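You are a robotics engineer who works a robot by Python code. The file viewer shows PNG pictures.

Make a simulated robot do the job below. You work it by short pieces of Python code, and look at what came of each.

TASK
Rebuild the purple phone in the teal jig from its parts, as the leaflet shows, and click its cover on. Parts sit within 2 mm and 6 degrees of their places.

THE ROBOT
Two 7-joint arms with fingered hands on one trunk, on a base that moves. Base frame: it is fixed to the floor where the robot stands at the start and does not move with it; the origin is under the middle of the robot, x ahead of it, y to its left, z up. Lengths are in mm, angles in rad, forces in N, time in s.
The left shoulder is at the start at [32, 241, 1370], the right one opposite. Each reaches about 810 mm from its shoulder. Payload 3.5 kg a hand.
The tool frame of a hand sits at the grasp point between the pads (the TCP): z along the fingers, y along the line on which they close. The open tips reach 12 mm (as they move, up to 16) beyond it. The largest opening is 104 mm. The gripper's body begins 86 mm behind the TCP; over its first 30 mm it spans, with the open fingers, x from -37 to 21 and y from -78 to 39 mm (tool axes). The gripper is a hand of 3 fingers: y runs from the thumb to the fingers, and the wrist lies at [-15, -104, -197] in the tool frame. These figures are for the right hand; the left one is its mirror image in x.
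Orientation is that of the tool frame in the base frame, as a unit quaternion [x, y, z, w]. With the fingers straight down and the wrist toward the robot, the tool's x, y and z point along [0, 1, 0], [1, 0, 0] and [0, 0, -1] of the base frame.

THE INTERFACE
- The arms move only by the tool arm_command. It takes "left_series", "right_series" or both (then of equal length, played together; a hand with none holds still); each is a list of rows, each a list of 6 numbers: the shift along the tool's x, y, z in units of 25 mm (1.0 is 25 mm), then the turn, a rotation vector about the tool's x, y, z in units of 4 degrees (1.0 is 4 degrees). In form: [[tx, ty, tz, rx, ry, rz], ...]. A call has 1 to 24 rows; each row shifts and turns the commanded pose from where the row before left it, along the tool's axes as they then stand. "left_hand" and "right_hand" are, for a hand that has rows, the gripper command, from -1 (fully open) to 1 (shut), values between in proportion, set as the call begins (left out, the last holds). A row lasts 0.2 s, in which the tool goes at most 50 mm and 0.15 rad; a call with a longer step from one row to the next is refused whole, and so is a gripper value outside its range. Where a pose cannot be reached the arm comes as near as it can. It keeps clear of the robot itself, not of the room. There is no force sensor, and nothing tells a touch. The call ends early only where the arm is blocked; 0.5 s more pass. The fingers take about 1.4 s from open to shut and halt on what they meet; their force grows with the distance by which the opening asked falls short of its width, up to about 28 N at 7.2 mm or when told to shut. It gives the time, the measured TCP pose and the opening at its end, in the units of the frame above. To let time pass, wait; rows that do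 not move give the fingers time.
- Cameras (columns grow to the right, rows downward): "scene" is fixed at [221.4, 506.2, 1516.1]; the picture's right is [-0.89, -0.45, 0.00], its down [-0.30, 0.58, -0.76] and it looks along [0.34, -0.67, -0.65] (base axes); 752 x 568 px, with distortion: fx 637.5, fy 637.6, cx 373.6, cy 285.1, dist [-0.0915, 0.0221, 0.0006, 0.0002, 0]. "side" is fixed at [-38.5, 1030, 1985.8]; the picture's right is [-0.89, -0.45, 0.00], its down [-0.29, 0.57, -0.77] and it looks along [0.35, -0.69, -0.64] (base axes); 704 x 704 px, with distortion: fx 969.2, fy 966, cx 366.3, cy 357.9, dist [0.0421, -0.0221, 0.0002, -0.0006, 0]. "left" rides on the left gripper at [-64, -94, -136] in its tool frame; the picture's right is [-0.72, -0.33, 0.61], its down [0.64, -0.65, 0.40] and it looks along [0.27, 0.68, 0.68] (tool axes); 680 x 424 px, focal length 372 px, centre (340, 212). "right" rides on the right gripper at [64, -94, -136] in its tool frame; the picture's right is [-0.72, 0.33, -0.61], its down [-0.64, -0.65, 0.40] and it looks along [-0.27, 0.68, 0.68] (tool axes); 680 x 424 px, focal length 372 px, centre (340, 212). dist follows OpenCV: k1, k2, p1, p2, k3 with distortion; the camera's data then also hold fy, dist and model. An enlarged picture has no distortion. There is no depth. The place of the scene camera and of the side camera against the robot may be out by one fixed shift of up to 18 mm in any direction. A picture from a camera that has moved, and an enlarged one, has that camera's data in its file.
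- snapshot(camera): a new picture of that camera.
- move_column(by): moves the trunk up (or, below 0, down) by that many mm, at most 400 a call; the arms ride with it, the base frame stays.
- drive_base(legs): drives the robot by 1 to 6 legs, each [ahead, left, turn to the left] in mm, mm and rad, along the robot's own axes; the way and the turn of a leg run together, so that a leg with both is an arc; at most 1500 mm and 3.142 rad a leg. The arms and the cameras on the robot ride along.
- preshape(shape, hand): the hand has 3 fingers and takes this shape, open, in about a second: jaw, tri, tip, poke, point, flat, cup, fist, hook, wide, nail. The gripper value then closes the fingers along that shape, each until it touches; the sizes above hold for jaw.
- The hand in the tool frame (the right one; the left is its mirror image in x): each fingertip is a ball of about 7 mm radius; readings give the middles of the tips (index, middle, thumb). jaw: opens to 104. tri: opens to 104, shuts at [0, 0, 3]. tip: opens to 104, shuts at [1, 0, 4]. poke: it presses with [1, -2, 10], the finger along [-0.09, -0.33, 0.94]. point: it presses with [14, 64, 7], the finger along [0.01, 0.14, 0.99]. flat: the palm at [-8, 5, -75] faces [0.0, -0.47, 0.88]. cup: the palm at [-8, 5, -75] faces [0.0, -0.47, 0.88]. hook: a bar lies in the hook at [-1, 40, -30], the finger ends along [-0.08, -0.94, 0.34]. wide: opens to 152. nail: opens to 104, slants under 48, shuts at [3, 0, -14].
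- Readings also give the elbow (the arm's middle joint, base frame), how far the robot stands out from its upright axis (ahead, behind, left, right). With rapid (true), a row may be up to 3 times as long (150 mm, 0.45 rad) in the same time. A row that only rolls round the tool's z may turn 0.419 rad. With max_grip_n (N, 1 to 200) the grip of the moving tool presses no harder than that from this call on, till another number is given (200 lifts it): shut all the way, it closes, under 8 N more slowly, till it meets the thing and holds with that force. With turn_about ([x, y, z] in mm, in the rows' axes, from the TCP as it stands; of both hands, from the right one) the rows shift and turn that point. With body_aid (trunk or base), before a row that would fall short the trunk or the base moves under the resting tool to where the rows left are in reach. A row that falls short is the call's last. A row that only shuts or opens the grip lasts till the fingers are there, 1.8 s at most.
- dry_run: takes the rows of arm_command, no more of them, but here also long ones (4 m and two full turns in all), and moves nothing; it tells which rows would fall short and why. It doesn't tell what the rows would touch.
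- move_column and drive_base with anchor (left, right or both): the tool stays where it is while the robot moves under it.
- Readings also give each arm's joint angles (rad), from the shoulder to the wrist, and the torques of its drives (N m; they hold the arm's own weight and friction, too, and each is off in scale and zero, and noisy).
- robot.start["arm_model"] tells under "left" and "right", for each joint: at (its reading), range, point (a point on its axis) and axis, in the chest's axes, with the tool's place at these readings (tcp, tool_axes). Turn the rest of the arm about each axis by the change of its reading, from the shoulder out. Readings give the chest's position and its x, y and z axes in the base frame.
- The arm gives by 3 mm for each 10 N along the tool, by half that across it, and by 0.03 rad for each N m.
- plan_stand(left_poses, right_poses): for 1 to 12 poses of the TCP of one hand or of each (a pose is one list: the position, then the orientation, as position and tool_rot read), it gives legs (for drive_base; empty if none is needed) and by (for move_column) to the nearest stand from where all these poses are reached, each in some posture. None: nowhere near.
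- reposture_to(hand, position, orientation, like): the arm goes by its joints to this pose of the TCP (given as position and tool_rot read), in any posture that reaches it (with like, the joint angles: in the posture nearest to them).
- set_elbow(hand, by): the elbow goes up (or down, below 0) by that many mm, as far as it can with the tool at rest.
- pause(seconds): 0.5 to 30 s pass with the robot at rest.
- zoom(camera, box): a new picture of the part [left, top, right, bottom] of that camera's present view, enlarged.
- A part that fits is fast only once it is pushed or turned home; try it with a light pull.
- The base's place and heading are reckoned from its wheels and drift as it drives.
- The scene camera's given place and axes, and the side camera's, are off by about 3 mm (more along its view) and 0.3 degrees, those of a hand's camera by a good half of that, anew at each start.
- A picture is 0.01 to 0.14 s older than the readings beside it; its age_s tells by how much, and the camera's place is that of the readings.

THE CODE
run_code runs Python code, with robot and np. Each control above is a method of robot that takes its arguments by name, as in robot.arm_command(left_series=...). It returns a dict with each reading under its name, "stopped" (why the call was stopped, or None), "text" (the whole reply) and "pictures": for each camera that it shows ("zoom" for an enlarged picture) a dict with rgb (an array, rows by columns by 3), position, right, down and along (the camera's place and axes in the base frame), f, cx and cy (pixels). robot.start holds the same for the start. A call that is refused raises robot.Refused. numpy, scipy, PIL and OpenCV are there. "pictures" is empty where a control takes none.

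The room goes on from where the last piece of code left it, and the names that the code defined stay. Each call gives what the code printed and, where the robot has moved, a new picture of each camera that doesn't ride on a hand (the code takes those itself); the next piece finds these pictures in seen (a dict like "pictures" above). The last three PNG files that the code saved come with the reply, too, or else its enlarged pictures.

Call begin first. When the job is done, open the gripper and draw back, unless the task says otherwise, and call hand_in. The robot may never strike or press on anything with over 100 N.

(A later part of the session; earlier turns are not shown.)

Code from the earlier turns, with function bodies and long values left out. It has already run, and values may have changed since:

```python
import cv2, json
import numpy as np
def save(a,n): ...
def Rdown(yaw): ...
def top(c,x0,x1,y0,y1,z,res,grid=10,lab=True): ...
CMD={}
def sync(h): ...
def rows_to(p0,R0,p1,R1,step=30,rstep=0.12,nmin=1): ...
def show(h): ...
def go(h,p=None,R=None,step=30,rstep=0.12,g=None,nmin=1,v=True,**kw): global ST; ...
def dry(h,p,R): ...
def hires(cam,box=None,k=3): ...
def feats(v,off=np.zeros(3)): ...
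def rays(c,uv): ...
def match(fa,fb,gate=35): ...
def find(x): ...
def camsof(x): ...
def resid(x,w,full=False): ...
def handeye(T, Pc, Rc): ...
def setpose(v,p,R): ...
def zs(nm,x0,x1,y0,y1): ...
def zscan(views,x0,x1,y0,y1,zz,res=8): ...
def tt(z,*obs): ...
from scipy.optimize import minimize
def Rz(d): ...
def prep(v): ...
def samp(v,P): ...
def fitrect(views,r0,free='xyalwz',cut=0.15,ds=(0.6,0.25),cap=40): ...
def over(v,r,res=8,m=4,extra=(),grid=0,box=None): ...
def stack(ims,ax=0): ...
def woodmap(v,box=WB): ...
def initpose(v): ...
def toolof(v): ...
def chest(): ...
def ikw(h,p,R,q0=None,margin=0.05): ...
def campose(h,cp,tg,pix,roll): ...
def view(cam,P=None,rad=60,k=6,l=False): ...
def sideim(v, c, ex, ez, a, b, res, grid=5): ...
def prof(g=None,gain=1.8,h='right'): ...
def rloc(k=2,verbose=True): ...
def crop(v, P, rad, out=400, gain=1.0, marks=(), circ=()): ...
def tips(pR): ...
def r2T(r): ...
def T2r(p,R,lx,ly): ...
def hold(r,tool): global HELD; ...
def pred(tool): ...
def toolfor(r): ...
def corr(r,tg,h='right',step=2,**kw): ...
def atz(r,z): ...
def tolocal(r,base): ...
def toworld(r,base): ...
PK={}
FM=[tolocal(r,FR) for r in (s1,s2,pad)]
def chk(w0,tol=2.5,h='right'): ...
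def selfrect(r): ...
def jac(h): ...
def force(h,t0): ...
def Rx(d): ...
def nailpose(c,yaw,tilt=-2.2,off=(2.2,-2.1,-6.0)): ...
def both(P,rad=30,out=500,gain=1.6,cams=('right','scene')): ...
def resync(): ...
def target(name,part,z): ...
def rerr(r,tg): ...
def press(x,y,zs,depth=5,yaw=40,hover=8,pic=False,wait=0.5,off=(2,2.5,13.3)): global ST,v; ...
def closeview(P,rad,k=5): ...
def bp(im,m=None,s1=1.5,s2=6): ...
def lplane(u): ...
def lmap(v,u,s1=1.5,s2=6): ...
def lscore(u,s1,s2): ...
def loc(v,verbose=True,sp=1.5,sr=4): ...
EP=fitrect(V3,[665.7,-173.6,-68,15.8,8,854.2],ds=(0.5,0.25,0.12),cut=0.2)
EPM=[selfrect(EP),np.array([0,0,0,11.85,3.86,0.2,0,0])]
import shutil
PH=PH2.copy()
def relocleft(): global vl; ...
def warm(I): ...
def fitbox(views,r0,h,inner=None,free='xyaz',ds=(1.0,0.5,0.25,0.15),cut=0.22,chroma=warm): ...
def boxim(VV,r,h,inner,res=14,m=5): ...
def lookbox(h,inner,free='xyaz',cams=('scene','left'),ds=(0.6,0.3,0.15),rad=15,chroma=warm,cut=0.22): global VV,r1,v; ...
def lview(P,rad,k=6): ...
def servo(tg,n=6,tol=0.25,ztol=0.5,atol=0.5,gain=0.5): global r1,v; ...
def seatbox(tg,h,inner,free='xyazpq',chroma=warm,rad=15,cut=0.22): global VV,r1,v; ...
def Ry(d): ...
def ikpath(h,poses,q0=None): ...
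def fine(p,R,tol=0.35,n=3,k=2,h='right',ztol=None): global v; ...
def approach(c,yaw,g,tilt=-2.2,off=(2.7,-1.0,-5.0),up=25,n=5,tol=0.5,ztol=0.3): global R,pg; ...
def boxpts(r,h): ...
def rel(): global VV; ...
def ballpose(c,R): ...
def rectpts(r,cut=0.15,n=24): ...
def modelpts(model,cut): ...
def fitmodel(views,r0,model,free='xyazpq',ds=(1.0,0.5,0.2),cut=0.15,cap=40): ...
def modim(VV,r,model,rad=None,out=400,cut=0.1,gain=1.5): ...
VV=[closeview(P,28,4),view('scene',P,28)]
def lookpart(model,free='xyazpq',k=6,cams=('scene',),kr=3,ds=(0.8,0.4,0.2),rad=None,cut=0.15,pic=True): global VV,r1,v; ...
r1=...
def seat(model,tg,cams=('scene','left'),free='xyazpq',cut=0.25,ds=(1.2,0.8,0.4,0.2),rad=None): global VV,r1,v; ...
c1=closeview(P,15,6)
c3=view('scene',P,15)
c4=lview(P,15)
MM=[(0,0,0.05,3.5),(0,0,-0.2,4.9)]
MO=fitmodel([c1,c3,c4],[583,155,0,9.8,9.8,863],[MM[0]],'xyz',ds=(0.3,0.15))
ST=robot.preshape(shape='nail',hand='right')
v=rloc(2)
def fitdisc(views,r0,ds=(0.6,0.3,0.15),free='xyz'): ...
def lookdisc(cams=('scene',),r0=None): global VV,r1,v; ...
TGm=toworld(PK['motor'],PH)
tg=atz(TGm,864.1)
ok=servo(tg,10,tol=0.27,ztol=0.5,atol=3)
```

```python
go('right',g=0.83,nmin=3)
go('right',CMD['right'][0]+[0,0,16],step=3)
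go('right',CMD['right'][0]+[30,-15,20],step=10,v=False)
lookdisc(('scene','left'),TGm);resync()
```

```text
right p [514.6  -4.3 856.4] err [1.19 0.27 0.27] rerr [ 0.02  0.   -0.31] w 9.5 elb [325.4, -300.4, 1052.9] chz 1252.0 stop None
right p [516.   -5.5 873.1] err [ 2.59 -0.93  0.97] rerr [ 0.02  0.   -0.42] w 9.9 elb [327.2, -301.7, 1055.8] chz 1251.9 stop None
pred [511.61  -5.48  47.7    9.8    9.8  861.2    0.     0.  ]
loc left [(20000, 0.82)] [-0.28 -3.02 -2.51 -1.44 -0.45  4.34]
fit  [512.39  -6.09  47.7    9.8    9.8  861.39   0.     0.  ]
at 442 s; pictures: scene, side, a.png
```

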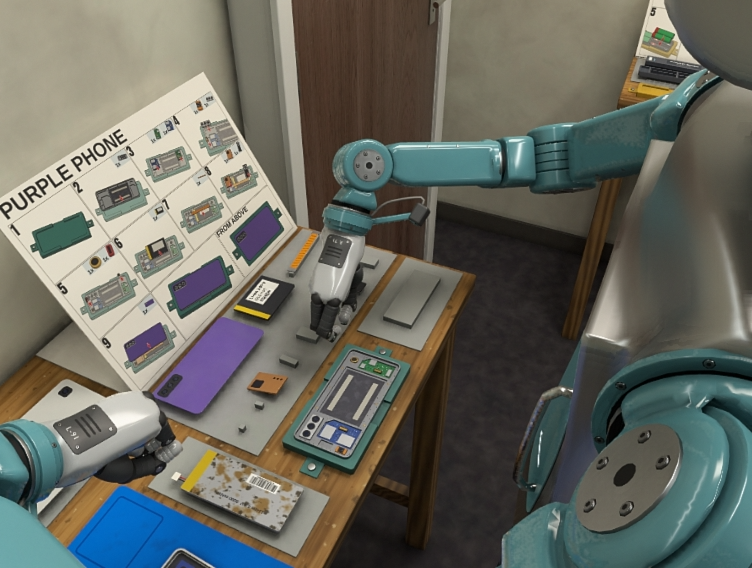

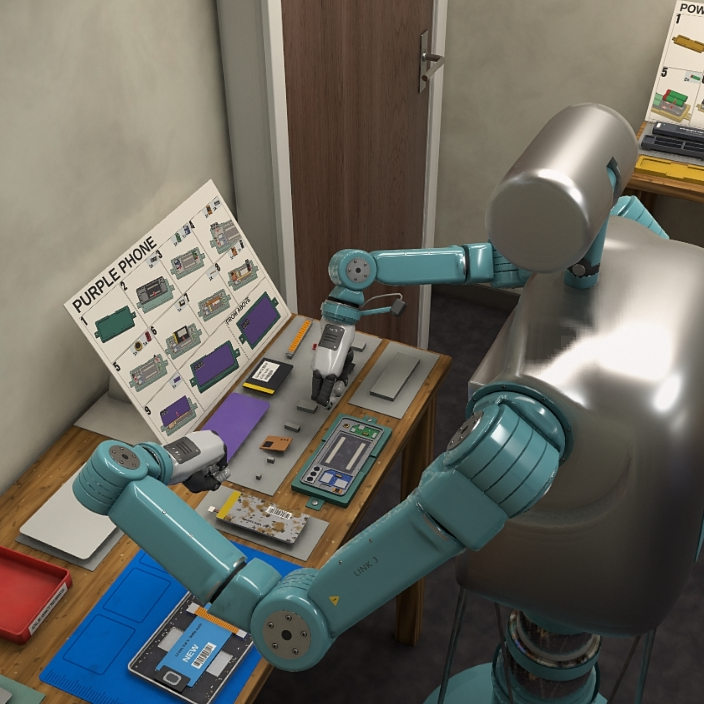

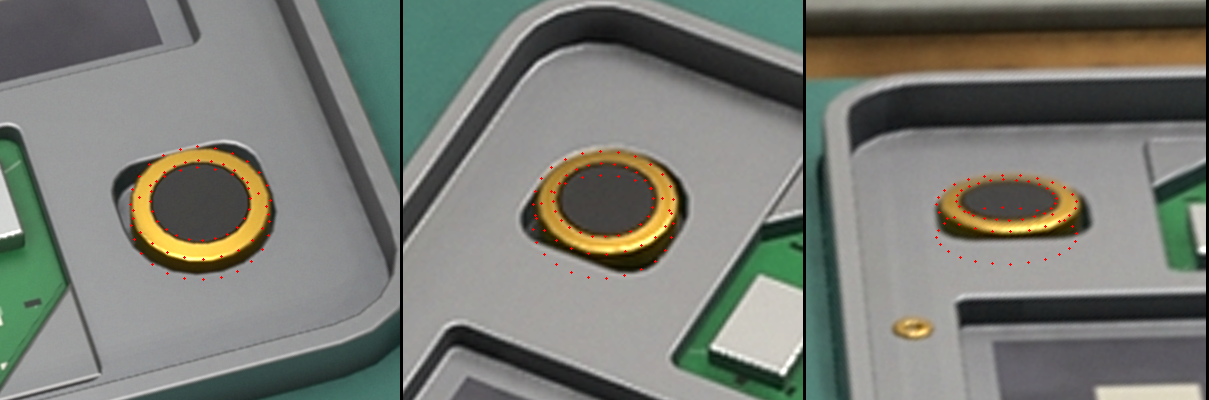

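```python
MOs=fitmodel(VV,r1,[MM[0]],'xyzpq',ds=(0.4,0.2,0.1));print(MOs)
PH2=fitmodel([v,view('scene',r2T(PH)[0],60,6)],PH,FM,'xyaz',ds=(0.4,0.2));print(PH,PH2)
save(stack([over(w_,np.r_[TGm[:2],2.7,10.6,10.6,860.9],18,4) for w_ in VV],1),'b.png')
print(EP)
ikpath('right',[([665,-174,880],Rdown(112.4)),([665,-174,847],Rdown(112.4))])
ikpath('right',[([665,-174,880],Rdown(-67.6)),([665,-174,847],Rdown(-67.6))])
save(top(view('scene',[690,-170,860],60),640,730,-240,-110,861.5,7,10),'a.png')
```

```text
[512.3   -6.25  47.7    9.8    9.8  861.32   0.01  -1.14]
[483.38  58.62   2.72  76.67 163.65 864.34   0.     0.  ] [483.52  58.08   2.68  76.67 163.65 864.38   0.     0.  ]
[ 665.47 -174.48  -67.57   15.83    7.85  854.12]
[ 665. -174.  880.] False False [ 1.35  0.23 -0.93  0.08  1.51 -1.66 -2.17] elbow [ 440.57 -194.9  1173.1 ] wrist [ 698.2  -260.53 1085.57]
[ 665. -174.  847.] False False [ 1.29  0.22 -0.87  0.08  1.45 -1.61 -2.2 ] elbow [ 436.47 -194.3  1158.78] wrist [ 689.26 -258.22 1057.  ]
[ 665. -174.  880.] True True [ 0.78  0.21 -0.56  1.3  -0.15 -1.81  1.49] elbow [ 359.54 -198.37 1035.58] wrist [ 611.24  -83.21 1077.2 ]
[ 665. -174.  847.] True True [ 0.76  0.2  -0.57  1.22 -0.17 -1.72  1.53] elbow [ 354.43 -193.56 1029.75] wrist [ 611.27  -83.21 1044.2 ]
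at 442 s; pictures: b.png, a.png
```

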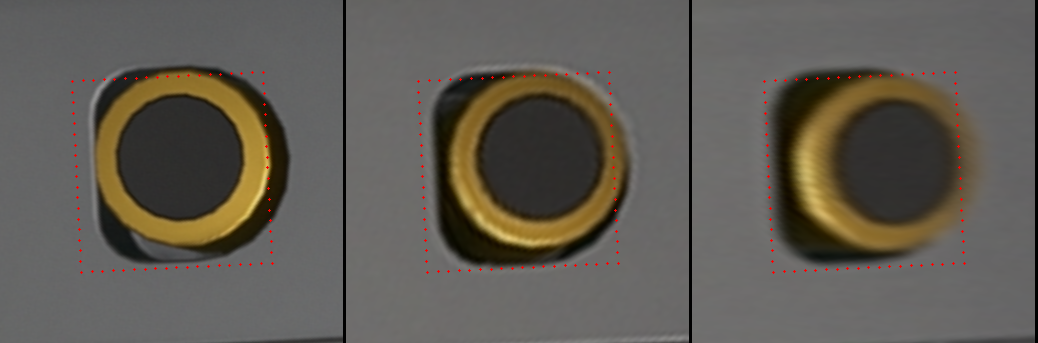

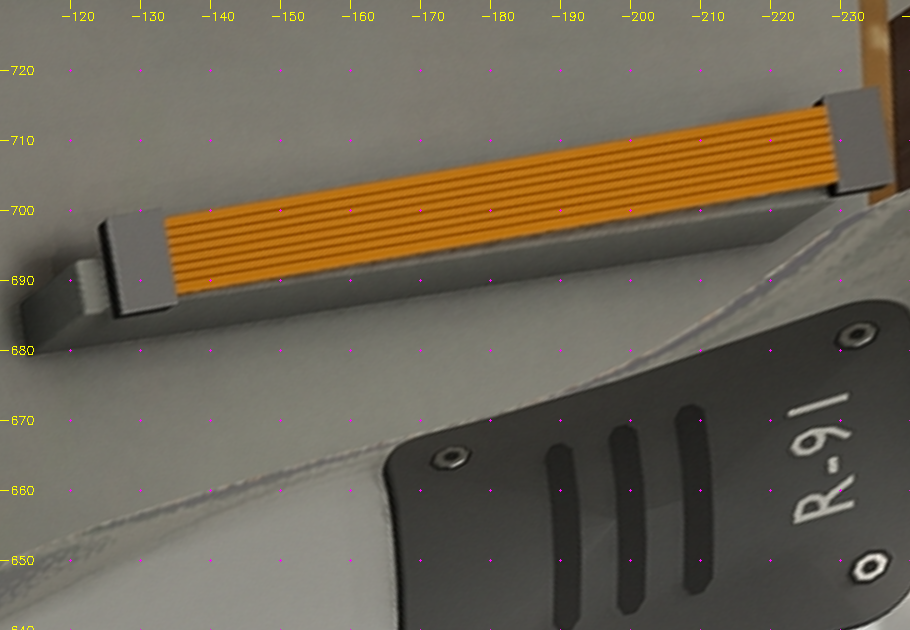

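```python
PH=PH2.copy()
go('right',[620,-150,905],Rdown(20),step=20,g=0.66,v=False)
go('right',[660,-172,890],Rdown(-67.6),step=20,v=False)
EP=np.array([665.48,-174.48,-67.6,15.83,7.85,854.15])
approach([EP[0],EP[1],852.0],EP[2],0.66,off=(3.0,-1.2,-5.0),up=30,n=7,tol=0.45)
hold(EP,toolof(v))
both(r2T(EP)[0],20,400,cams=('right','side'))
```

```text
fine err [ 0.4  -0.58 -1.41] [ 0.01 -0.03 -0.1 ]
fine err [ 0.3  -0.51  0.13] [ 0.02 -0.06 -0.09]
fine err [ 0.21 -0.21 -1.45] [ 0.11  0.01 -0.07]
fine err [ 0.1  -0.29 -0.01] [ 0.09  0.02 -0.06]
right p [ 664.  -176.8  846.6] err [ 0.43  0.55 -0.19] rerr [-0.02 -0.03  0.22] w 18.2 elb [354.3, -202.2, 1032.6] chz 1252.3 stop None
[[3.6, 15.6, -13.5], [-8.6, -4.2, -48.2], [1.7, -17.0, -14.8]]
held at [ 2.98 -0.8  -7.13]
at 452 s; pictures: scene, side, a.png
```

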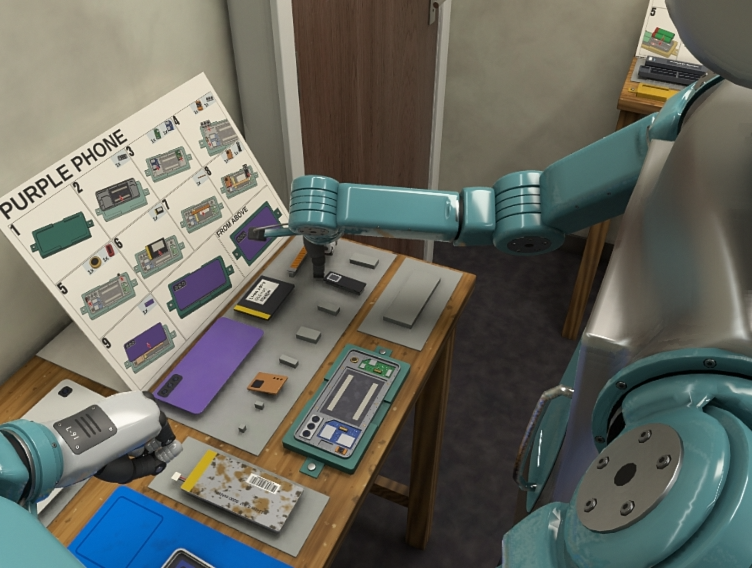

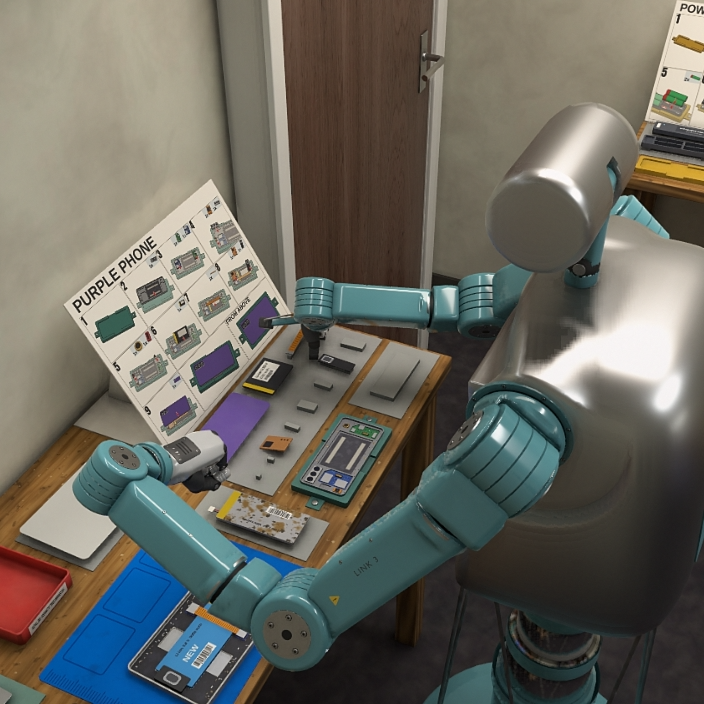

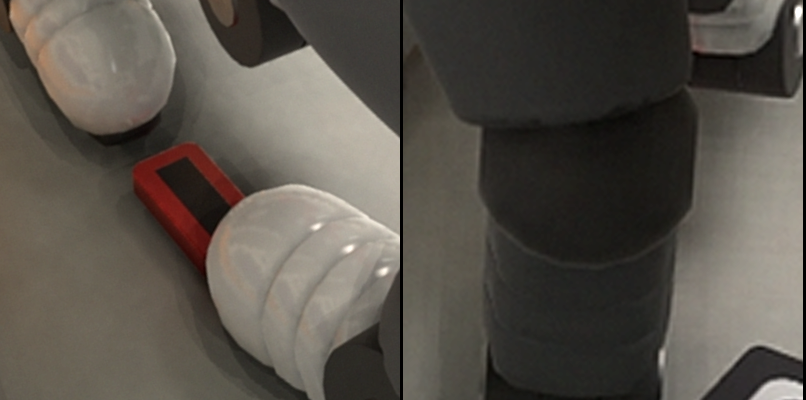

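```python
go('right',g=1,nmin=2,max_grip_n=4);print(ST['right_fingertips']);W0=ST['right_grip_width'];chk(11.5)
go('right',CMD['right'][0]+[0,0,7],step=2,v=False);chk(W0)
v=rloc(2);resync();both(r2T(pred(toolof(v)))[0],20,400,cams=('right',));shutil.copy('a.png','c.png')
TGe=target('ear',EP,861.5);print(TGe)
go('right',CMD['right'][0]+[0,0,18],step=4,v=False);chk(W0)
go('right',*toolfor(np.r_[610,-110,0,EP[3],EP[4],880,0,0]),step=10,rstep=0.08,v=False);chk(W0)
go('right',*toolfor(atz(TGe,880)),step=12,v=False);chk(W0)
go('right',*toolfor(atz(TGe,870)),step=3);chk(W0)
lookbox(3,EPM[1],'xyaz',ds=(1,0.6,0.3,0.15));hold(r1,toolof(v))
```

```text
right p [ 663.9 -176.8  846.8] err [0.33 0.55 0.01] rerr [-0.02 -0.03  0.22] w 11.8 elb [354.3, -202.2, 1032.6] chz 1252.3 stop None
[[3.1, 12.4, -14.4], [-8.4, -4.0, -53.2], [2.9, -14.0, -14.7]]
loc right [(5955, 0.99)] [-1.1   1.69  0.99 -1.27  1.44 -3.36]
true tool [ 663.12 -176.9   854.47] vs cmd [-0.45  0.45  0.68] rot [-0.09  0.05  0.03]
[476.87 130.11   2.69  15.83   7.85 861.5    0.     0.  ]
right p [476.3 124.8 860.6] err [-1.8  -2.38 -2.3 ] rerr [-0.2  -0.15  0.41] w 11.4 elb [284.0, -154.6, 979.3] chz 1252.8 stop None
pred [475.94 127.96   2.97  15.83   7.85 867.63  -0.11  -0.15]
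loc left [(20000, 0.78)] [-0.31 -3.03 -2.49 -1.43 -0.24  4.59]
fit  [475.8  128.48   4.36  15.83   7.85 867.22  -0.11  -0.15]
held at [ 3.5  -0.93 -6.73]
at 465 s; pictures: scene, side, c.png, b.png, a.png
```

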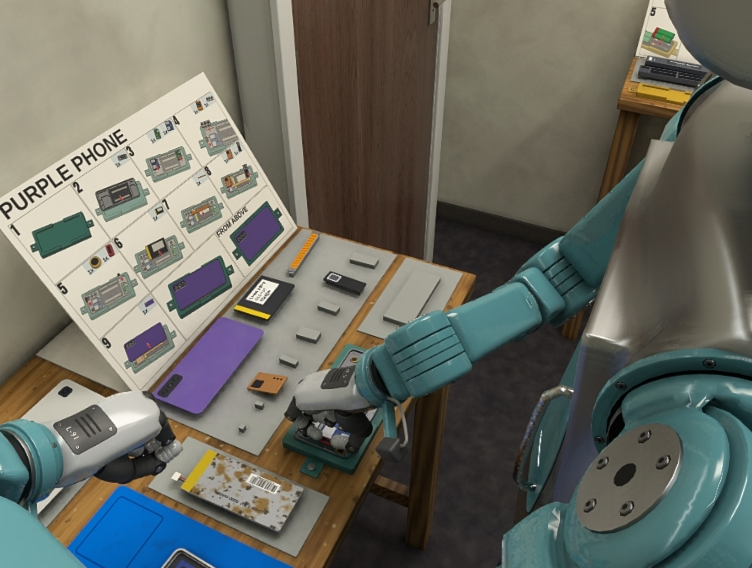

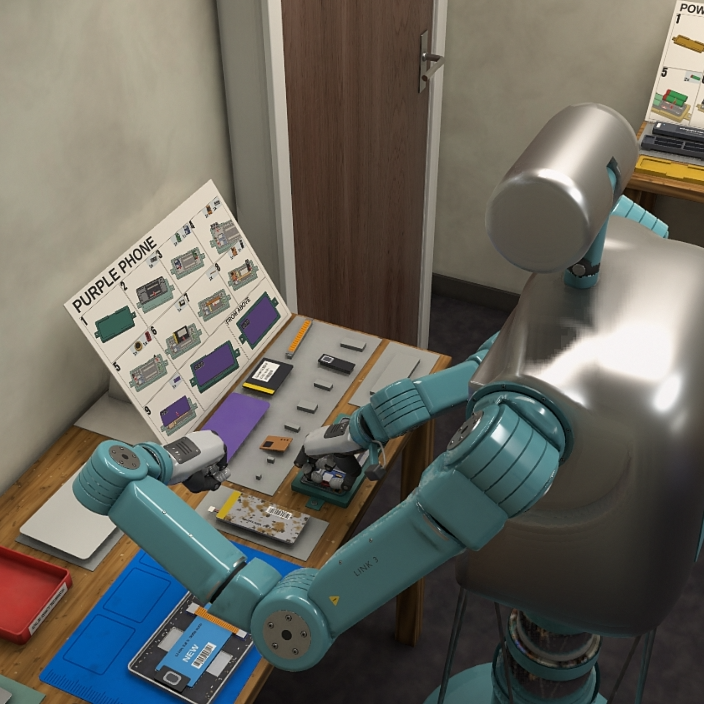

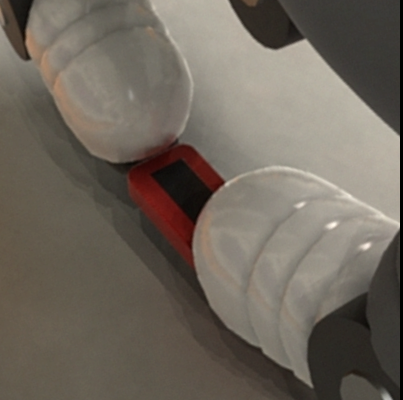

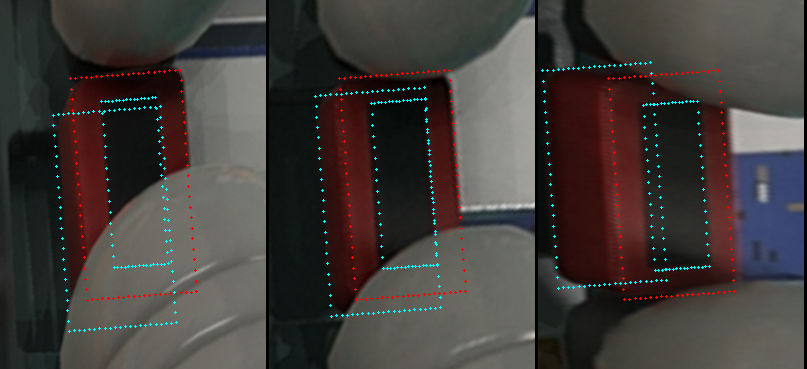

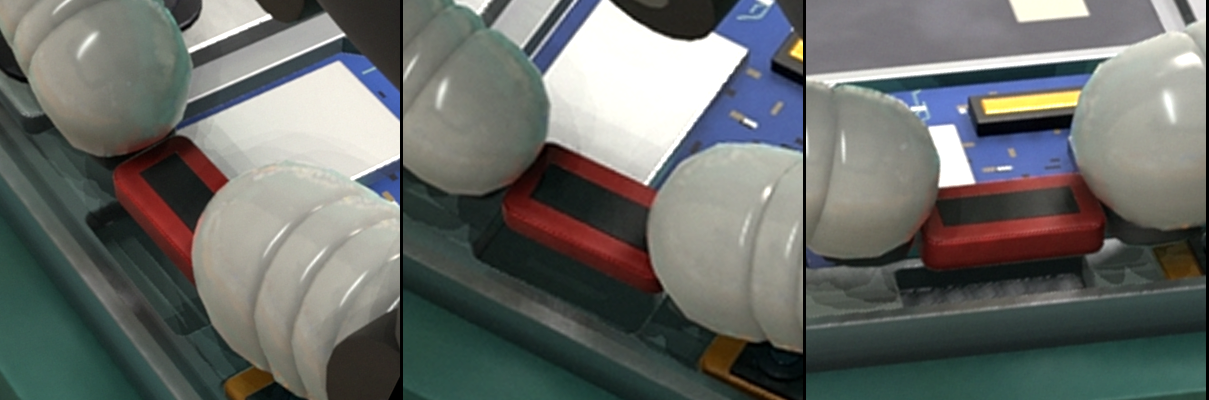

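```python
servo(atz(TGe,866),3,atol=1);chk(W0)
lookbox(3,EPM[1],'xyaz');hold(r1,toolof(v))
tg=atz(TGe,864.3);tg[1]+=0.1
ok=servo(tg,12,tol=0.27,ztol=0.5,atol=1.2);chk(W0)
lookbox(3,EPM[1],'xyaz');print(ok,TGe)
if np.abs(r1[:2]-tg[:2]).max()<0.4:
    go('right',g=0.68,nmin=3)
    go('right',CMD['right'][0]+[0,0,24],step=4)
    seatbox(TGe,0.4,EPM[1],'xyaz')
```

```text
servo [ 1.08  1.64 -1.25] [ 0.11  0.14 -1.68]
servo [ 0.8  -0.24  0.03] [ 0.1   0.11 -0.41]
servo [ 0.88 -0.17 -0.02] [ 0.09  0.13 -0.42]
pred [475.98 130.27   3.11  15.83   7.85 866.03  -0.08  -0.12]
loc left [(20000, 0.8)] [-0.37 -2.96 -2.51 -1.54 -0.41  4.61]
fit  [476.   130.1    4.4   15.83   7.85 866.06  -0.08  -0.12]
held at [ 3.33 -0.92 -6.75]
servo [ 0.86  0.1  -1.75] [ 0.09  0.12 -1.71]
servo [-0.04 -0.26 -0.79] [ 0.07  0.12 -0.2 ]
servo [-0.09 -0.28 -0.75] [ 0.09  0.13 -0.22]
servo [ 0.2   0.59 -0.17] [ 0.09  0.09 -0.2 ]
servo [ 0.2   0.71 -0.16] [ 0.09  0.08 -0.21]
servo [ 0.58  0.15 -0.28] [ 0.12  0.06 -0.21]
servo [ 0.02 -0.3  -0.13] [ 0.07  0.1  -0.22]
servo [-0.18 -0.26 -0.46] [ 0.07  0.09 -0.22]
pred [477.07 130.46   2.91  15.83   7.85 864.74  -0.06  -0.09]
loc left [(20000, 0.79)] [-0.37 -3.14 -2.53 -1.33 -0.47  4.52]
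fit  [476.82 130.62   2.06  15.83   7.85 864.66  -0.06  -0.09]
True [476.87 130.11   2.69  15.83   7.85 861.5    0.     0.  ]
at 470 s; pictures: scene, side, b.png, a.png
```

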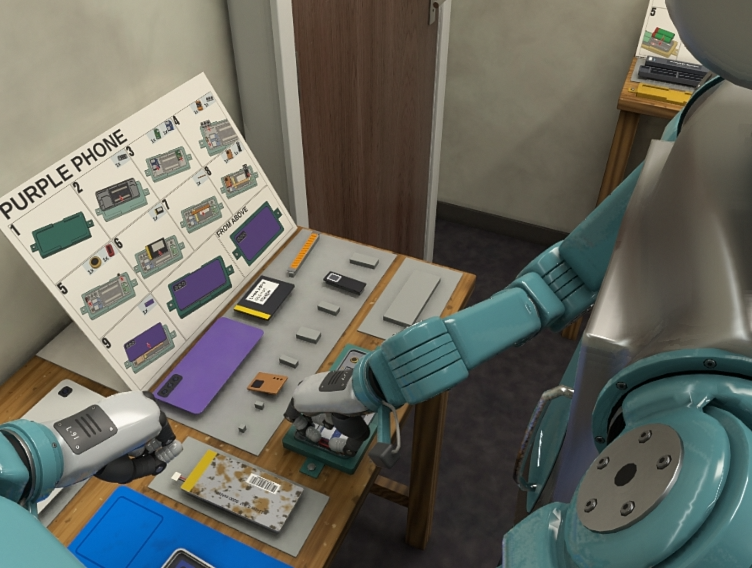

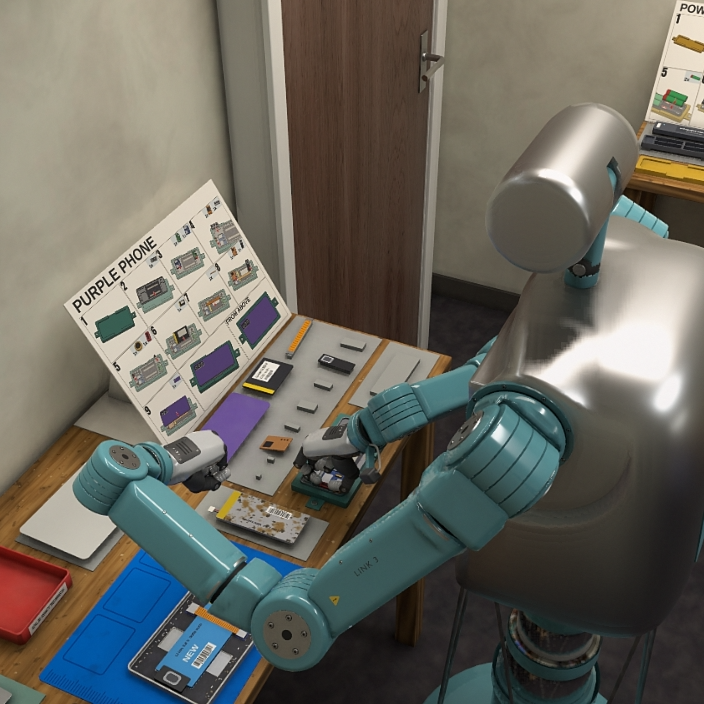

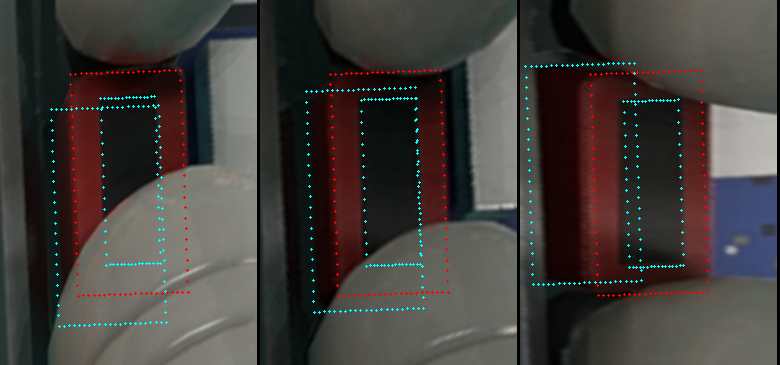

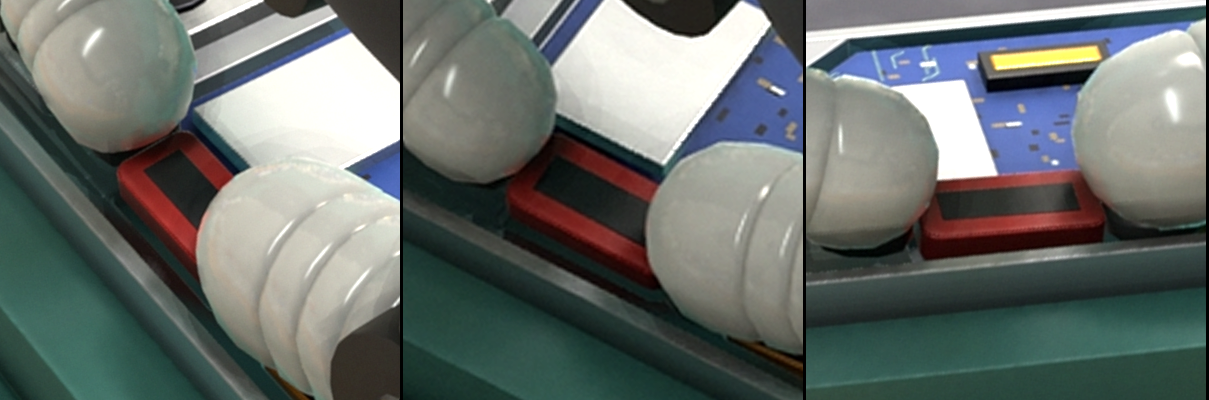

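```python
go('right',g=0.68,nmin=3)
go('right',CMD['right'][0]+[0,0,24],step=4)
seatbox(TGe,0.4,EPM[1],'xyaz')
```

```text
right p [478.7 127.3 857.3] err [-1.21 -1.18 -2.38] rerr [-0.28 -0.23  0.42] w 16.8 elb [287.6, -144.8, 978.5] chz 1252.8 stop None
right p [480.3 127.7 881.6] err [ 0.39 -0.78 -2.08] rerr [-0.28 -0.23  0.42] w 16.9 elb [288.3, -137.9, 983.0] chz 1252.8 stop None
loc left [(20000, 0.8)] [-0.25 -3.02 -2.47 -1.46 -0.16  4.46]
seat [477.12 130.36   1.67  15.83   7.85 861.2    0.     0.  ] 
  tg [476.87 130.11   2.69  15.83   7.85 861.5    0.     0.  ]
at 473 s; pictures: scene, side, b.png, a.png
```

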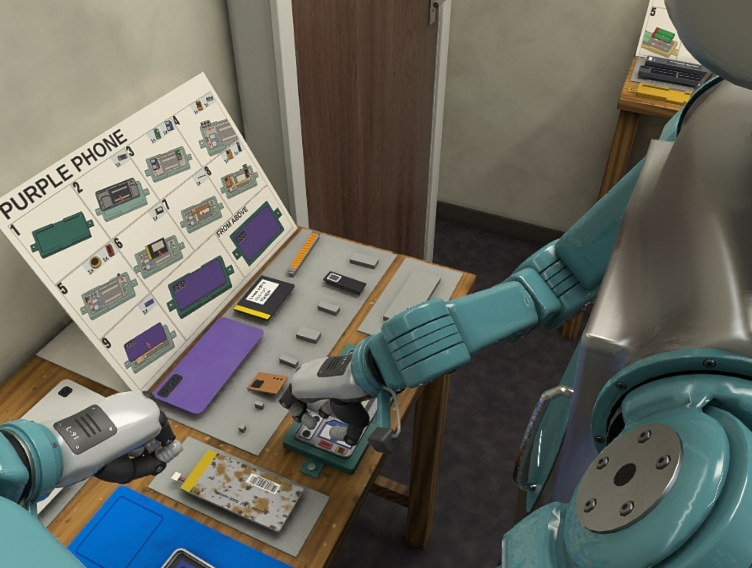

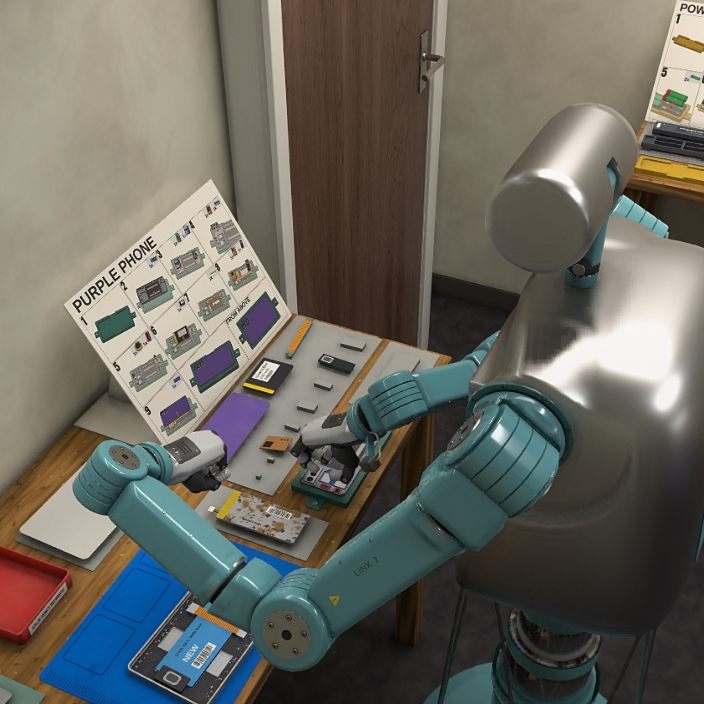

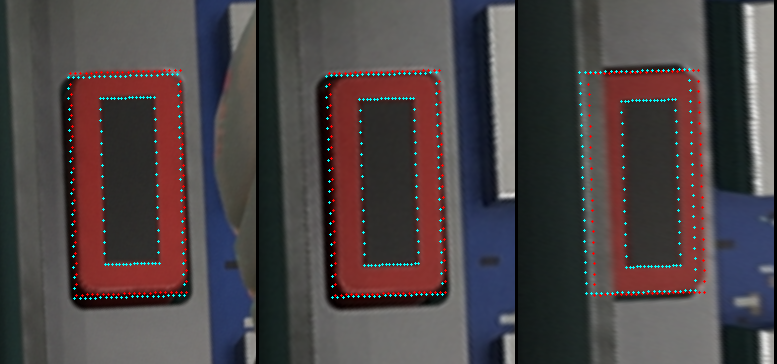

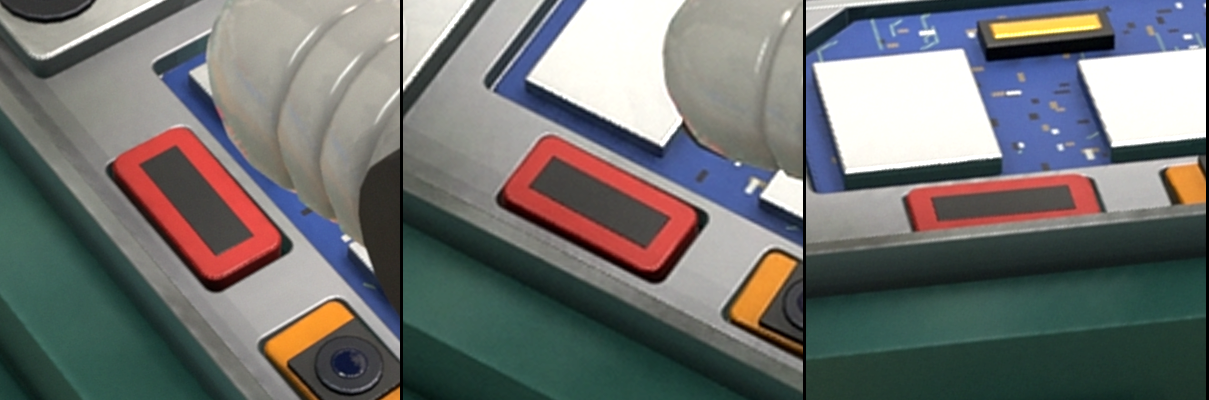

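```python
EPs=r1.copy()
go('right',CMD['right'][0]+[0,0,25],Rdown(40),step=10,v=False)
ST=robot.preshape(shape='poke',hand='right')
press(EPs[0],EPs[1]-0.5,861.4,5.5)
press(MOs[0]-0.3,MOs[1]+0.3,861.3,5.5)
go('right',[540,-30,905],Rdown(90),step=20,v=False)
v=rloc(3,False);vP=v;resync();SC1=view('scene',r2T(PH)[0],85,6)
PH=fitmodel([v,SC1],PH,FM,'xyaz',ds=(0.4,0.2));print(PH)
save(top(SC1,438,530,-30,148,861,6,0),'c.png')
go('right',[660,-110,915],Rdown(10),step=20,v=False)
vb1=rloc(3);
go('right',[690,-150,915],Rdown(80),step=20,v=False)
vb2=rloc(3);resync()
go('right',[560,-220,950],Rdown(45),step=20,v=False)
SC3=view('scene',[[700,-230,862],[700,170,862]],50,6)
save(stack([top(w_,650,745,-110,0,864.4,4,10) for w_ in (vb1,vb2,SC3)],1),'a.png')
BA=fitrect([vb1,vb2,SC3],[698,-54,3,59.3,83.5,864.4],ds=(2,1,0.5,0.25));print(BA)
save(stack([crop(w_,r2T(BA)[0],60,440,1.5,marks=rectpts(BA,0)[0].reshape(-1,3)) for w_ in (vb1,vb2,SC3)],1),'b.png')
```

```text
press at 477.12367213052994 129.86353537683104 tool-contact [ 0.33  0.55 -1.48] F [ 0.06 -1.61  7.78] [2.7, -1.9, 2.2]
press at 511.99989522662355 -5.953525980258211 tool-contact [-1.34  0.81 -0.59] F [0.49 0.83 6.78] [1.6, -0.8, 3.5]
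[483.49  58.11   2.71  76.67 163.65 864.4    0.     0.  ]
loc right [(6000, 0.99)] [-0.02  1.29  0.02  0.17  2.76 -1.11]
true tool [ 658.85 -111.9   914.73] vs cmd [-1.15 -1.9  -0.27] rot [ 0.14  0.5  -0.57]
loc right [(20000, 0.94), (1145, 0.96)] [0.31 1.35 0.18 0.63 1.98 1.15]
true tool [ 688.85 -151.48  915.07] vs cmd [-1.15 -1.48  0.07] rot [ 0.27  0.21 -0.38]
[694.9  -54.43   4.72  64.35  83.57 864.22]
at 501 s; pictures: scene, side, c.png, a.png, b.png
```

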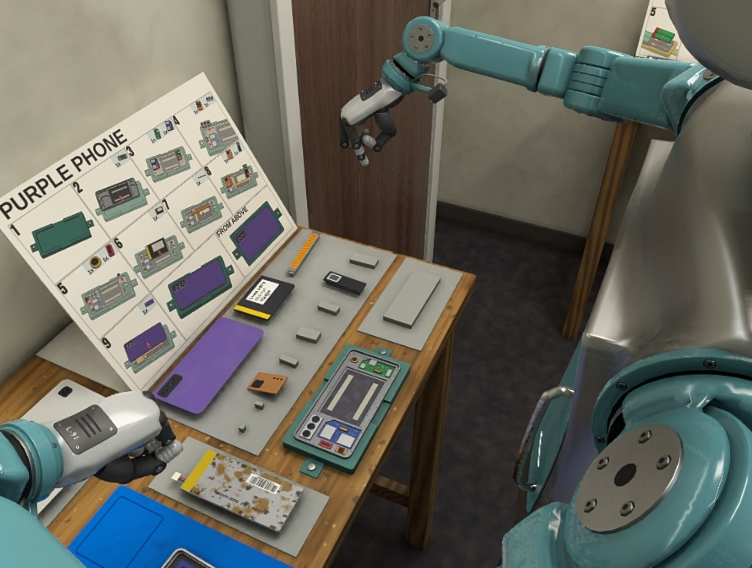

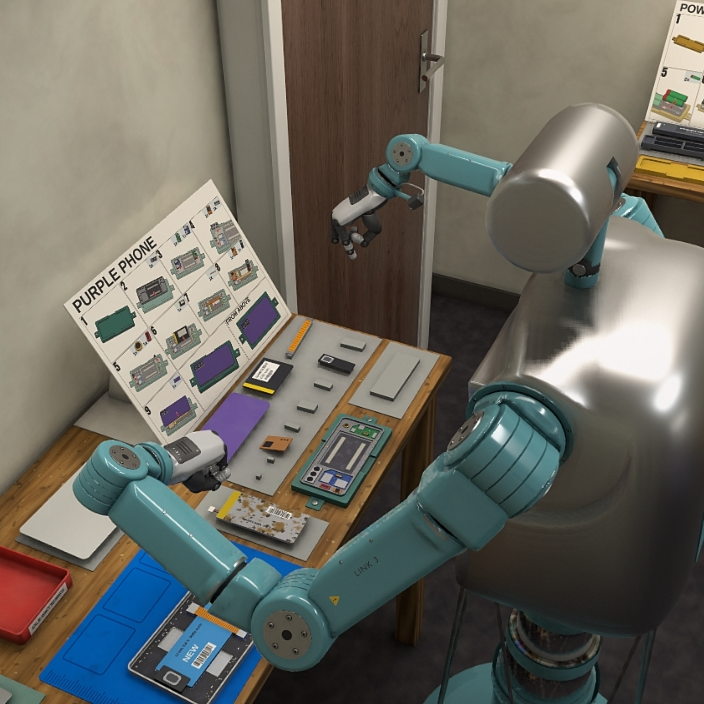

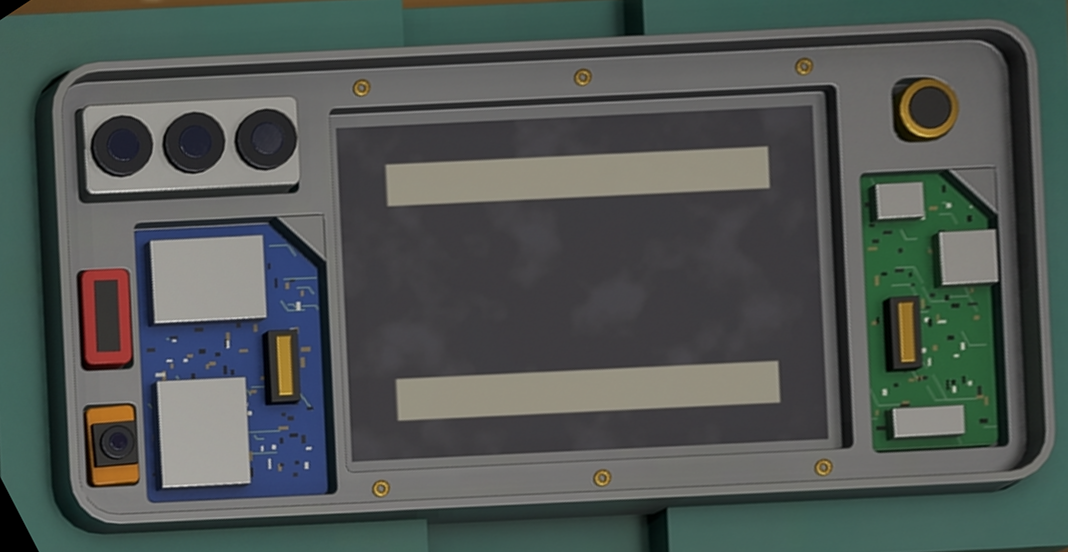

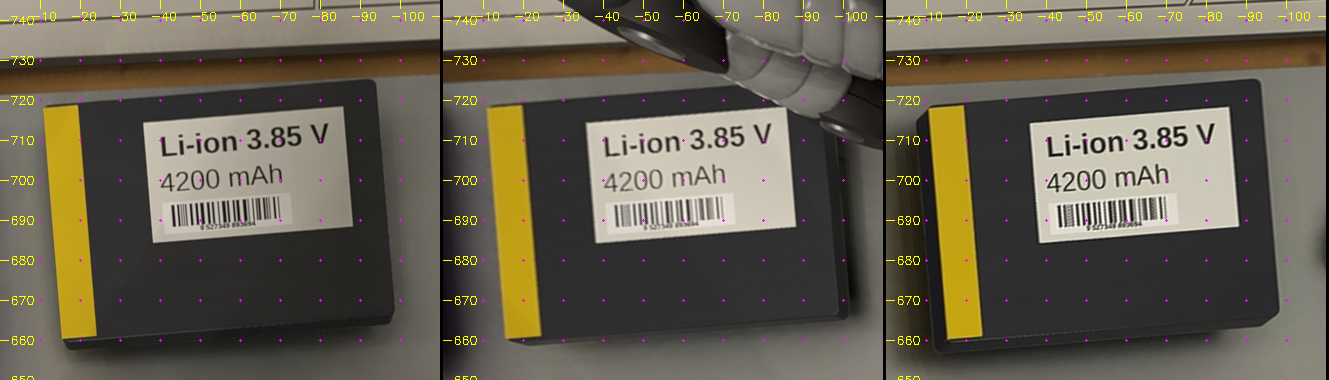

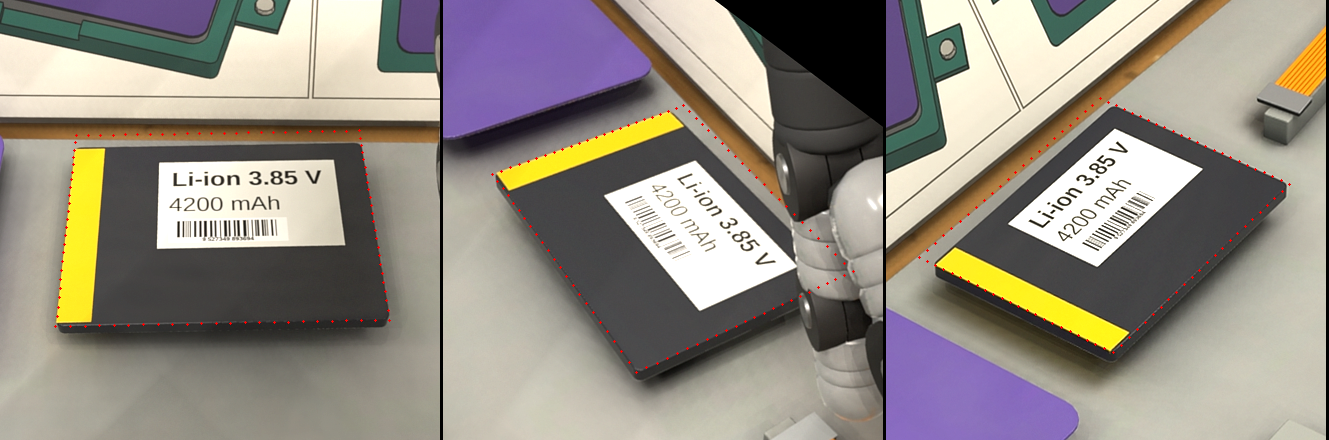

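```python
V3=[vb1,vb2,SC3]
BA=fitrect(V3,[692.4,-54.5,4.72,59,83.5,864.3],'xyalw',ds=(0.5,0.25));print(BA)
lab=fitrect(V3,[701.4,-62,4.72,30,50,864.5],ds=(0.8,0.4,0.2));yel=fitrect(V3,[689.5,-17.5,4.72,58.5,8.6,864.5],ds=(0.8,0.4,0.2))
BAM=[selfrect(BA),tolocal(lab,BA),tolocal(yel,BA)];print(np.array(BAM))
go('right',[520,90,1030],Rdown(0),step=25,v=False)
ST=robot.preshape(shape='nail',hand='right')
def prof2(g,rng=(-60,60)):
    go('right',g=g,v=False,nmin=3);p,R=toolof(v)
    w_=lview(p+[0,0,10],62,3)
    im=sideim(w_,p+R[:,0]*1,R[:,1],R[:,2],rng,(-27,12),9)
    im=np.clip(im*1.7,0,255).astype(np.uint8)
    cv2.putText(im,'g=%s w=%g'%(g,ST['right_grip_width']),(440,330),0,0.6,(0,255,255),1);print(g,ST['right_grip_width'],ST['right_fingertips'])
    return im
go('right',g=-0.12,nmin=5,v=False);v=rloc(2);resync()
save(stack([prof2(g) for g in (-0.12,-0.04,0.04,0.12)]),'a.png')
```

```text
[692.51 -54.62   4.74  59.62  83.56 864.3 ]
[[ 0.    0.    0.   59.62 83.56  0.    0.    0.  ]
 [ 8.24 -8.01 -0.03 30.13 50.18  0.14  0.    0.  ]
 [ 0.25 37.37 -0.09 57.94  8.82 -0.04  0.    0.  ]]
loc right [(6000, 0.96)] [-0.98 -1.05  0.65 -0.48  1.07  0.11]
true tool [ 689.99  -32.5  1039.9 ] vs cmd [ 169.99 -122.5     9.9 ] rot [ -0.28  -0.02 -10.54]
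loc left [(20000, 0.84)] [-0.33 -2.99 -2.48 -1.42 -0.34  4.49]
-0.12 58.6 [[-0.5, 36.2, -6.6], [-8.7, -2.6, -46.7], [0.4, -36.7, -6.4]]
loc left [(20000, 0.83)] [-0.37 -2.98 -2.5  -1.5  -0.51  4.46]
-0.04 55.1 [[-0.6, 32.8, -8.6], [-9.2, -4.5, -47.9], [0.8, -33.9, -9.4]]
loc left [(20000, 0.84)] [-0.36 -3.04 -2.51 -1.45 -0.48  4.45]
0.04 51.2 [[0.9, 30.5, -13.1], [-8.0, -3.9, -50.3], [-0.3, -30.5, -12.6]]
loc left [(20000, 0.83)] [-0.34 -2.99 -2.49 -1.45 -0.35  4.48]
0.12 46.1 [[0.8, 29.9, -15.0], [-9.0, -3.7, -47.4], [0.6, -31.0, -14.9]]
at 513 s; pictures: scene, side, a.png
```

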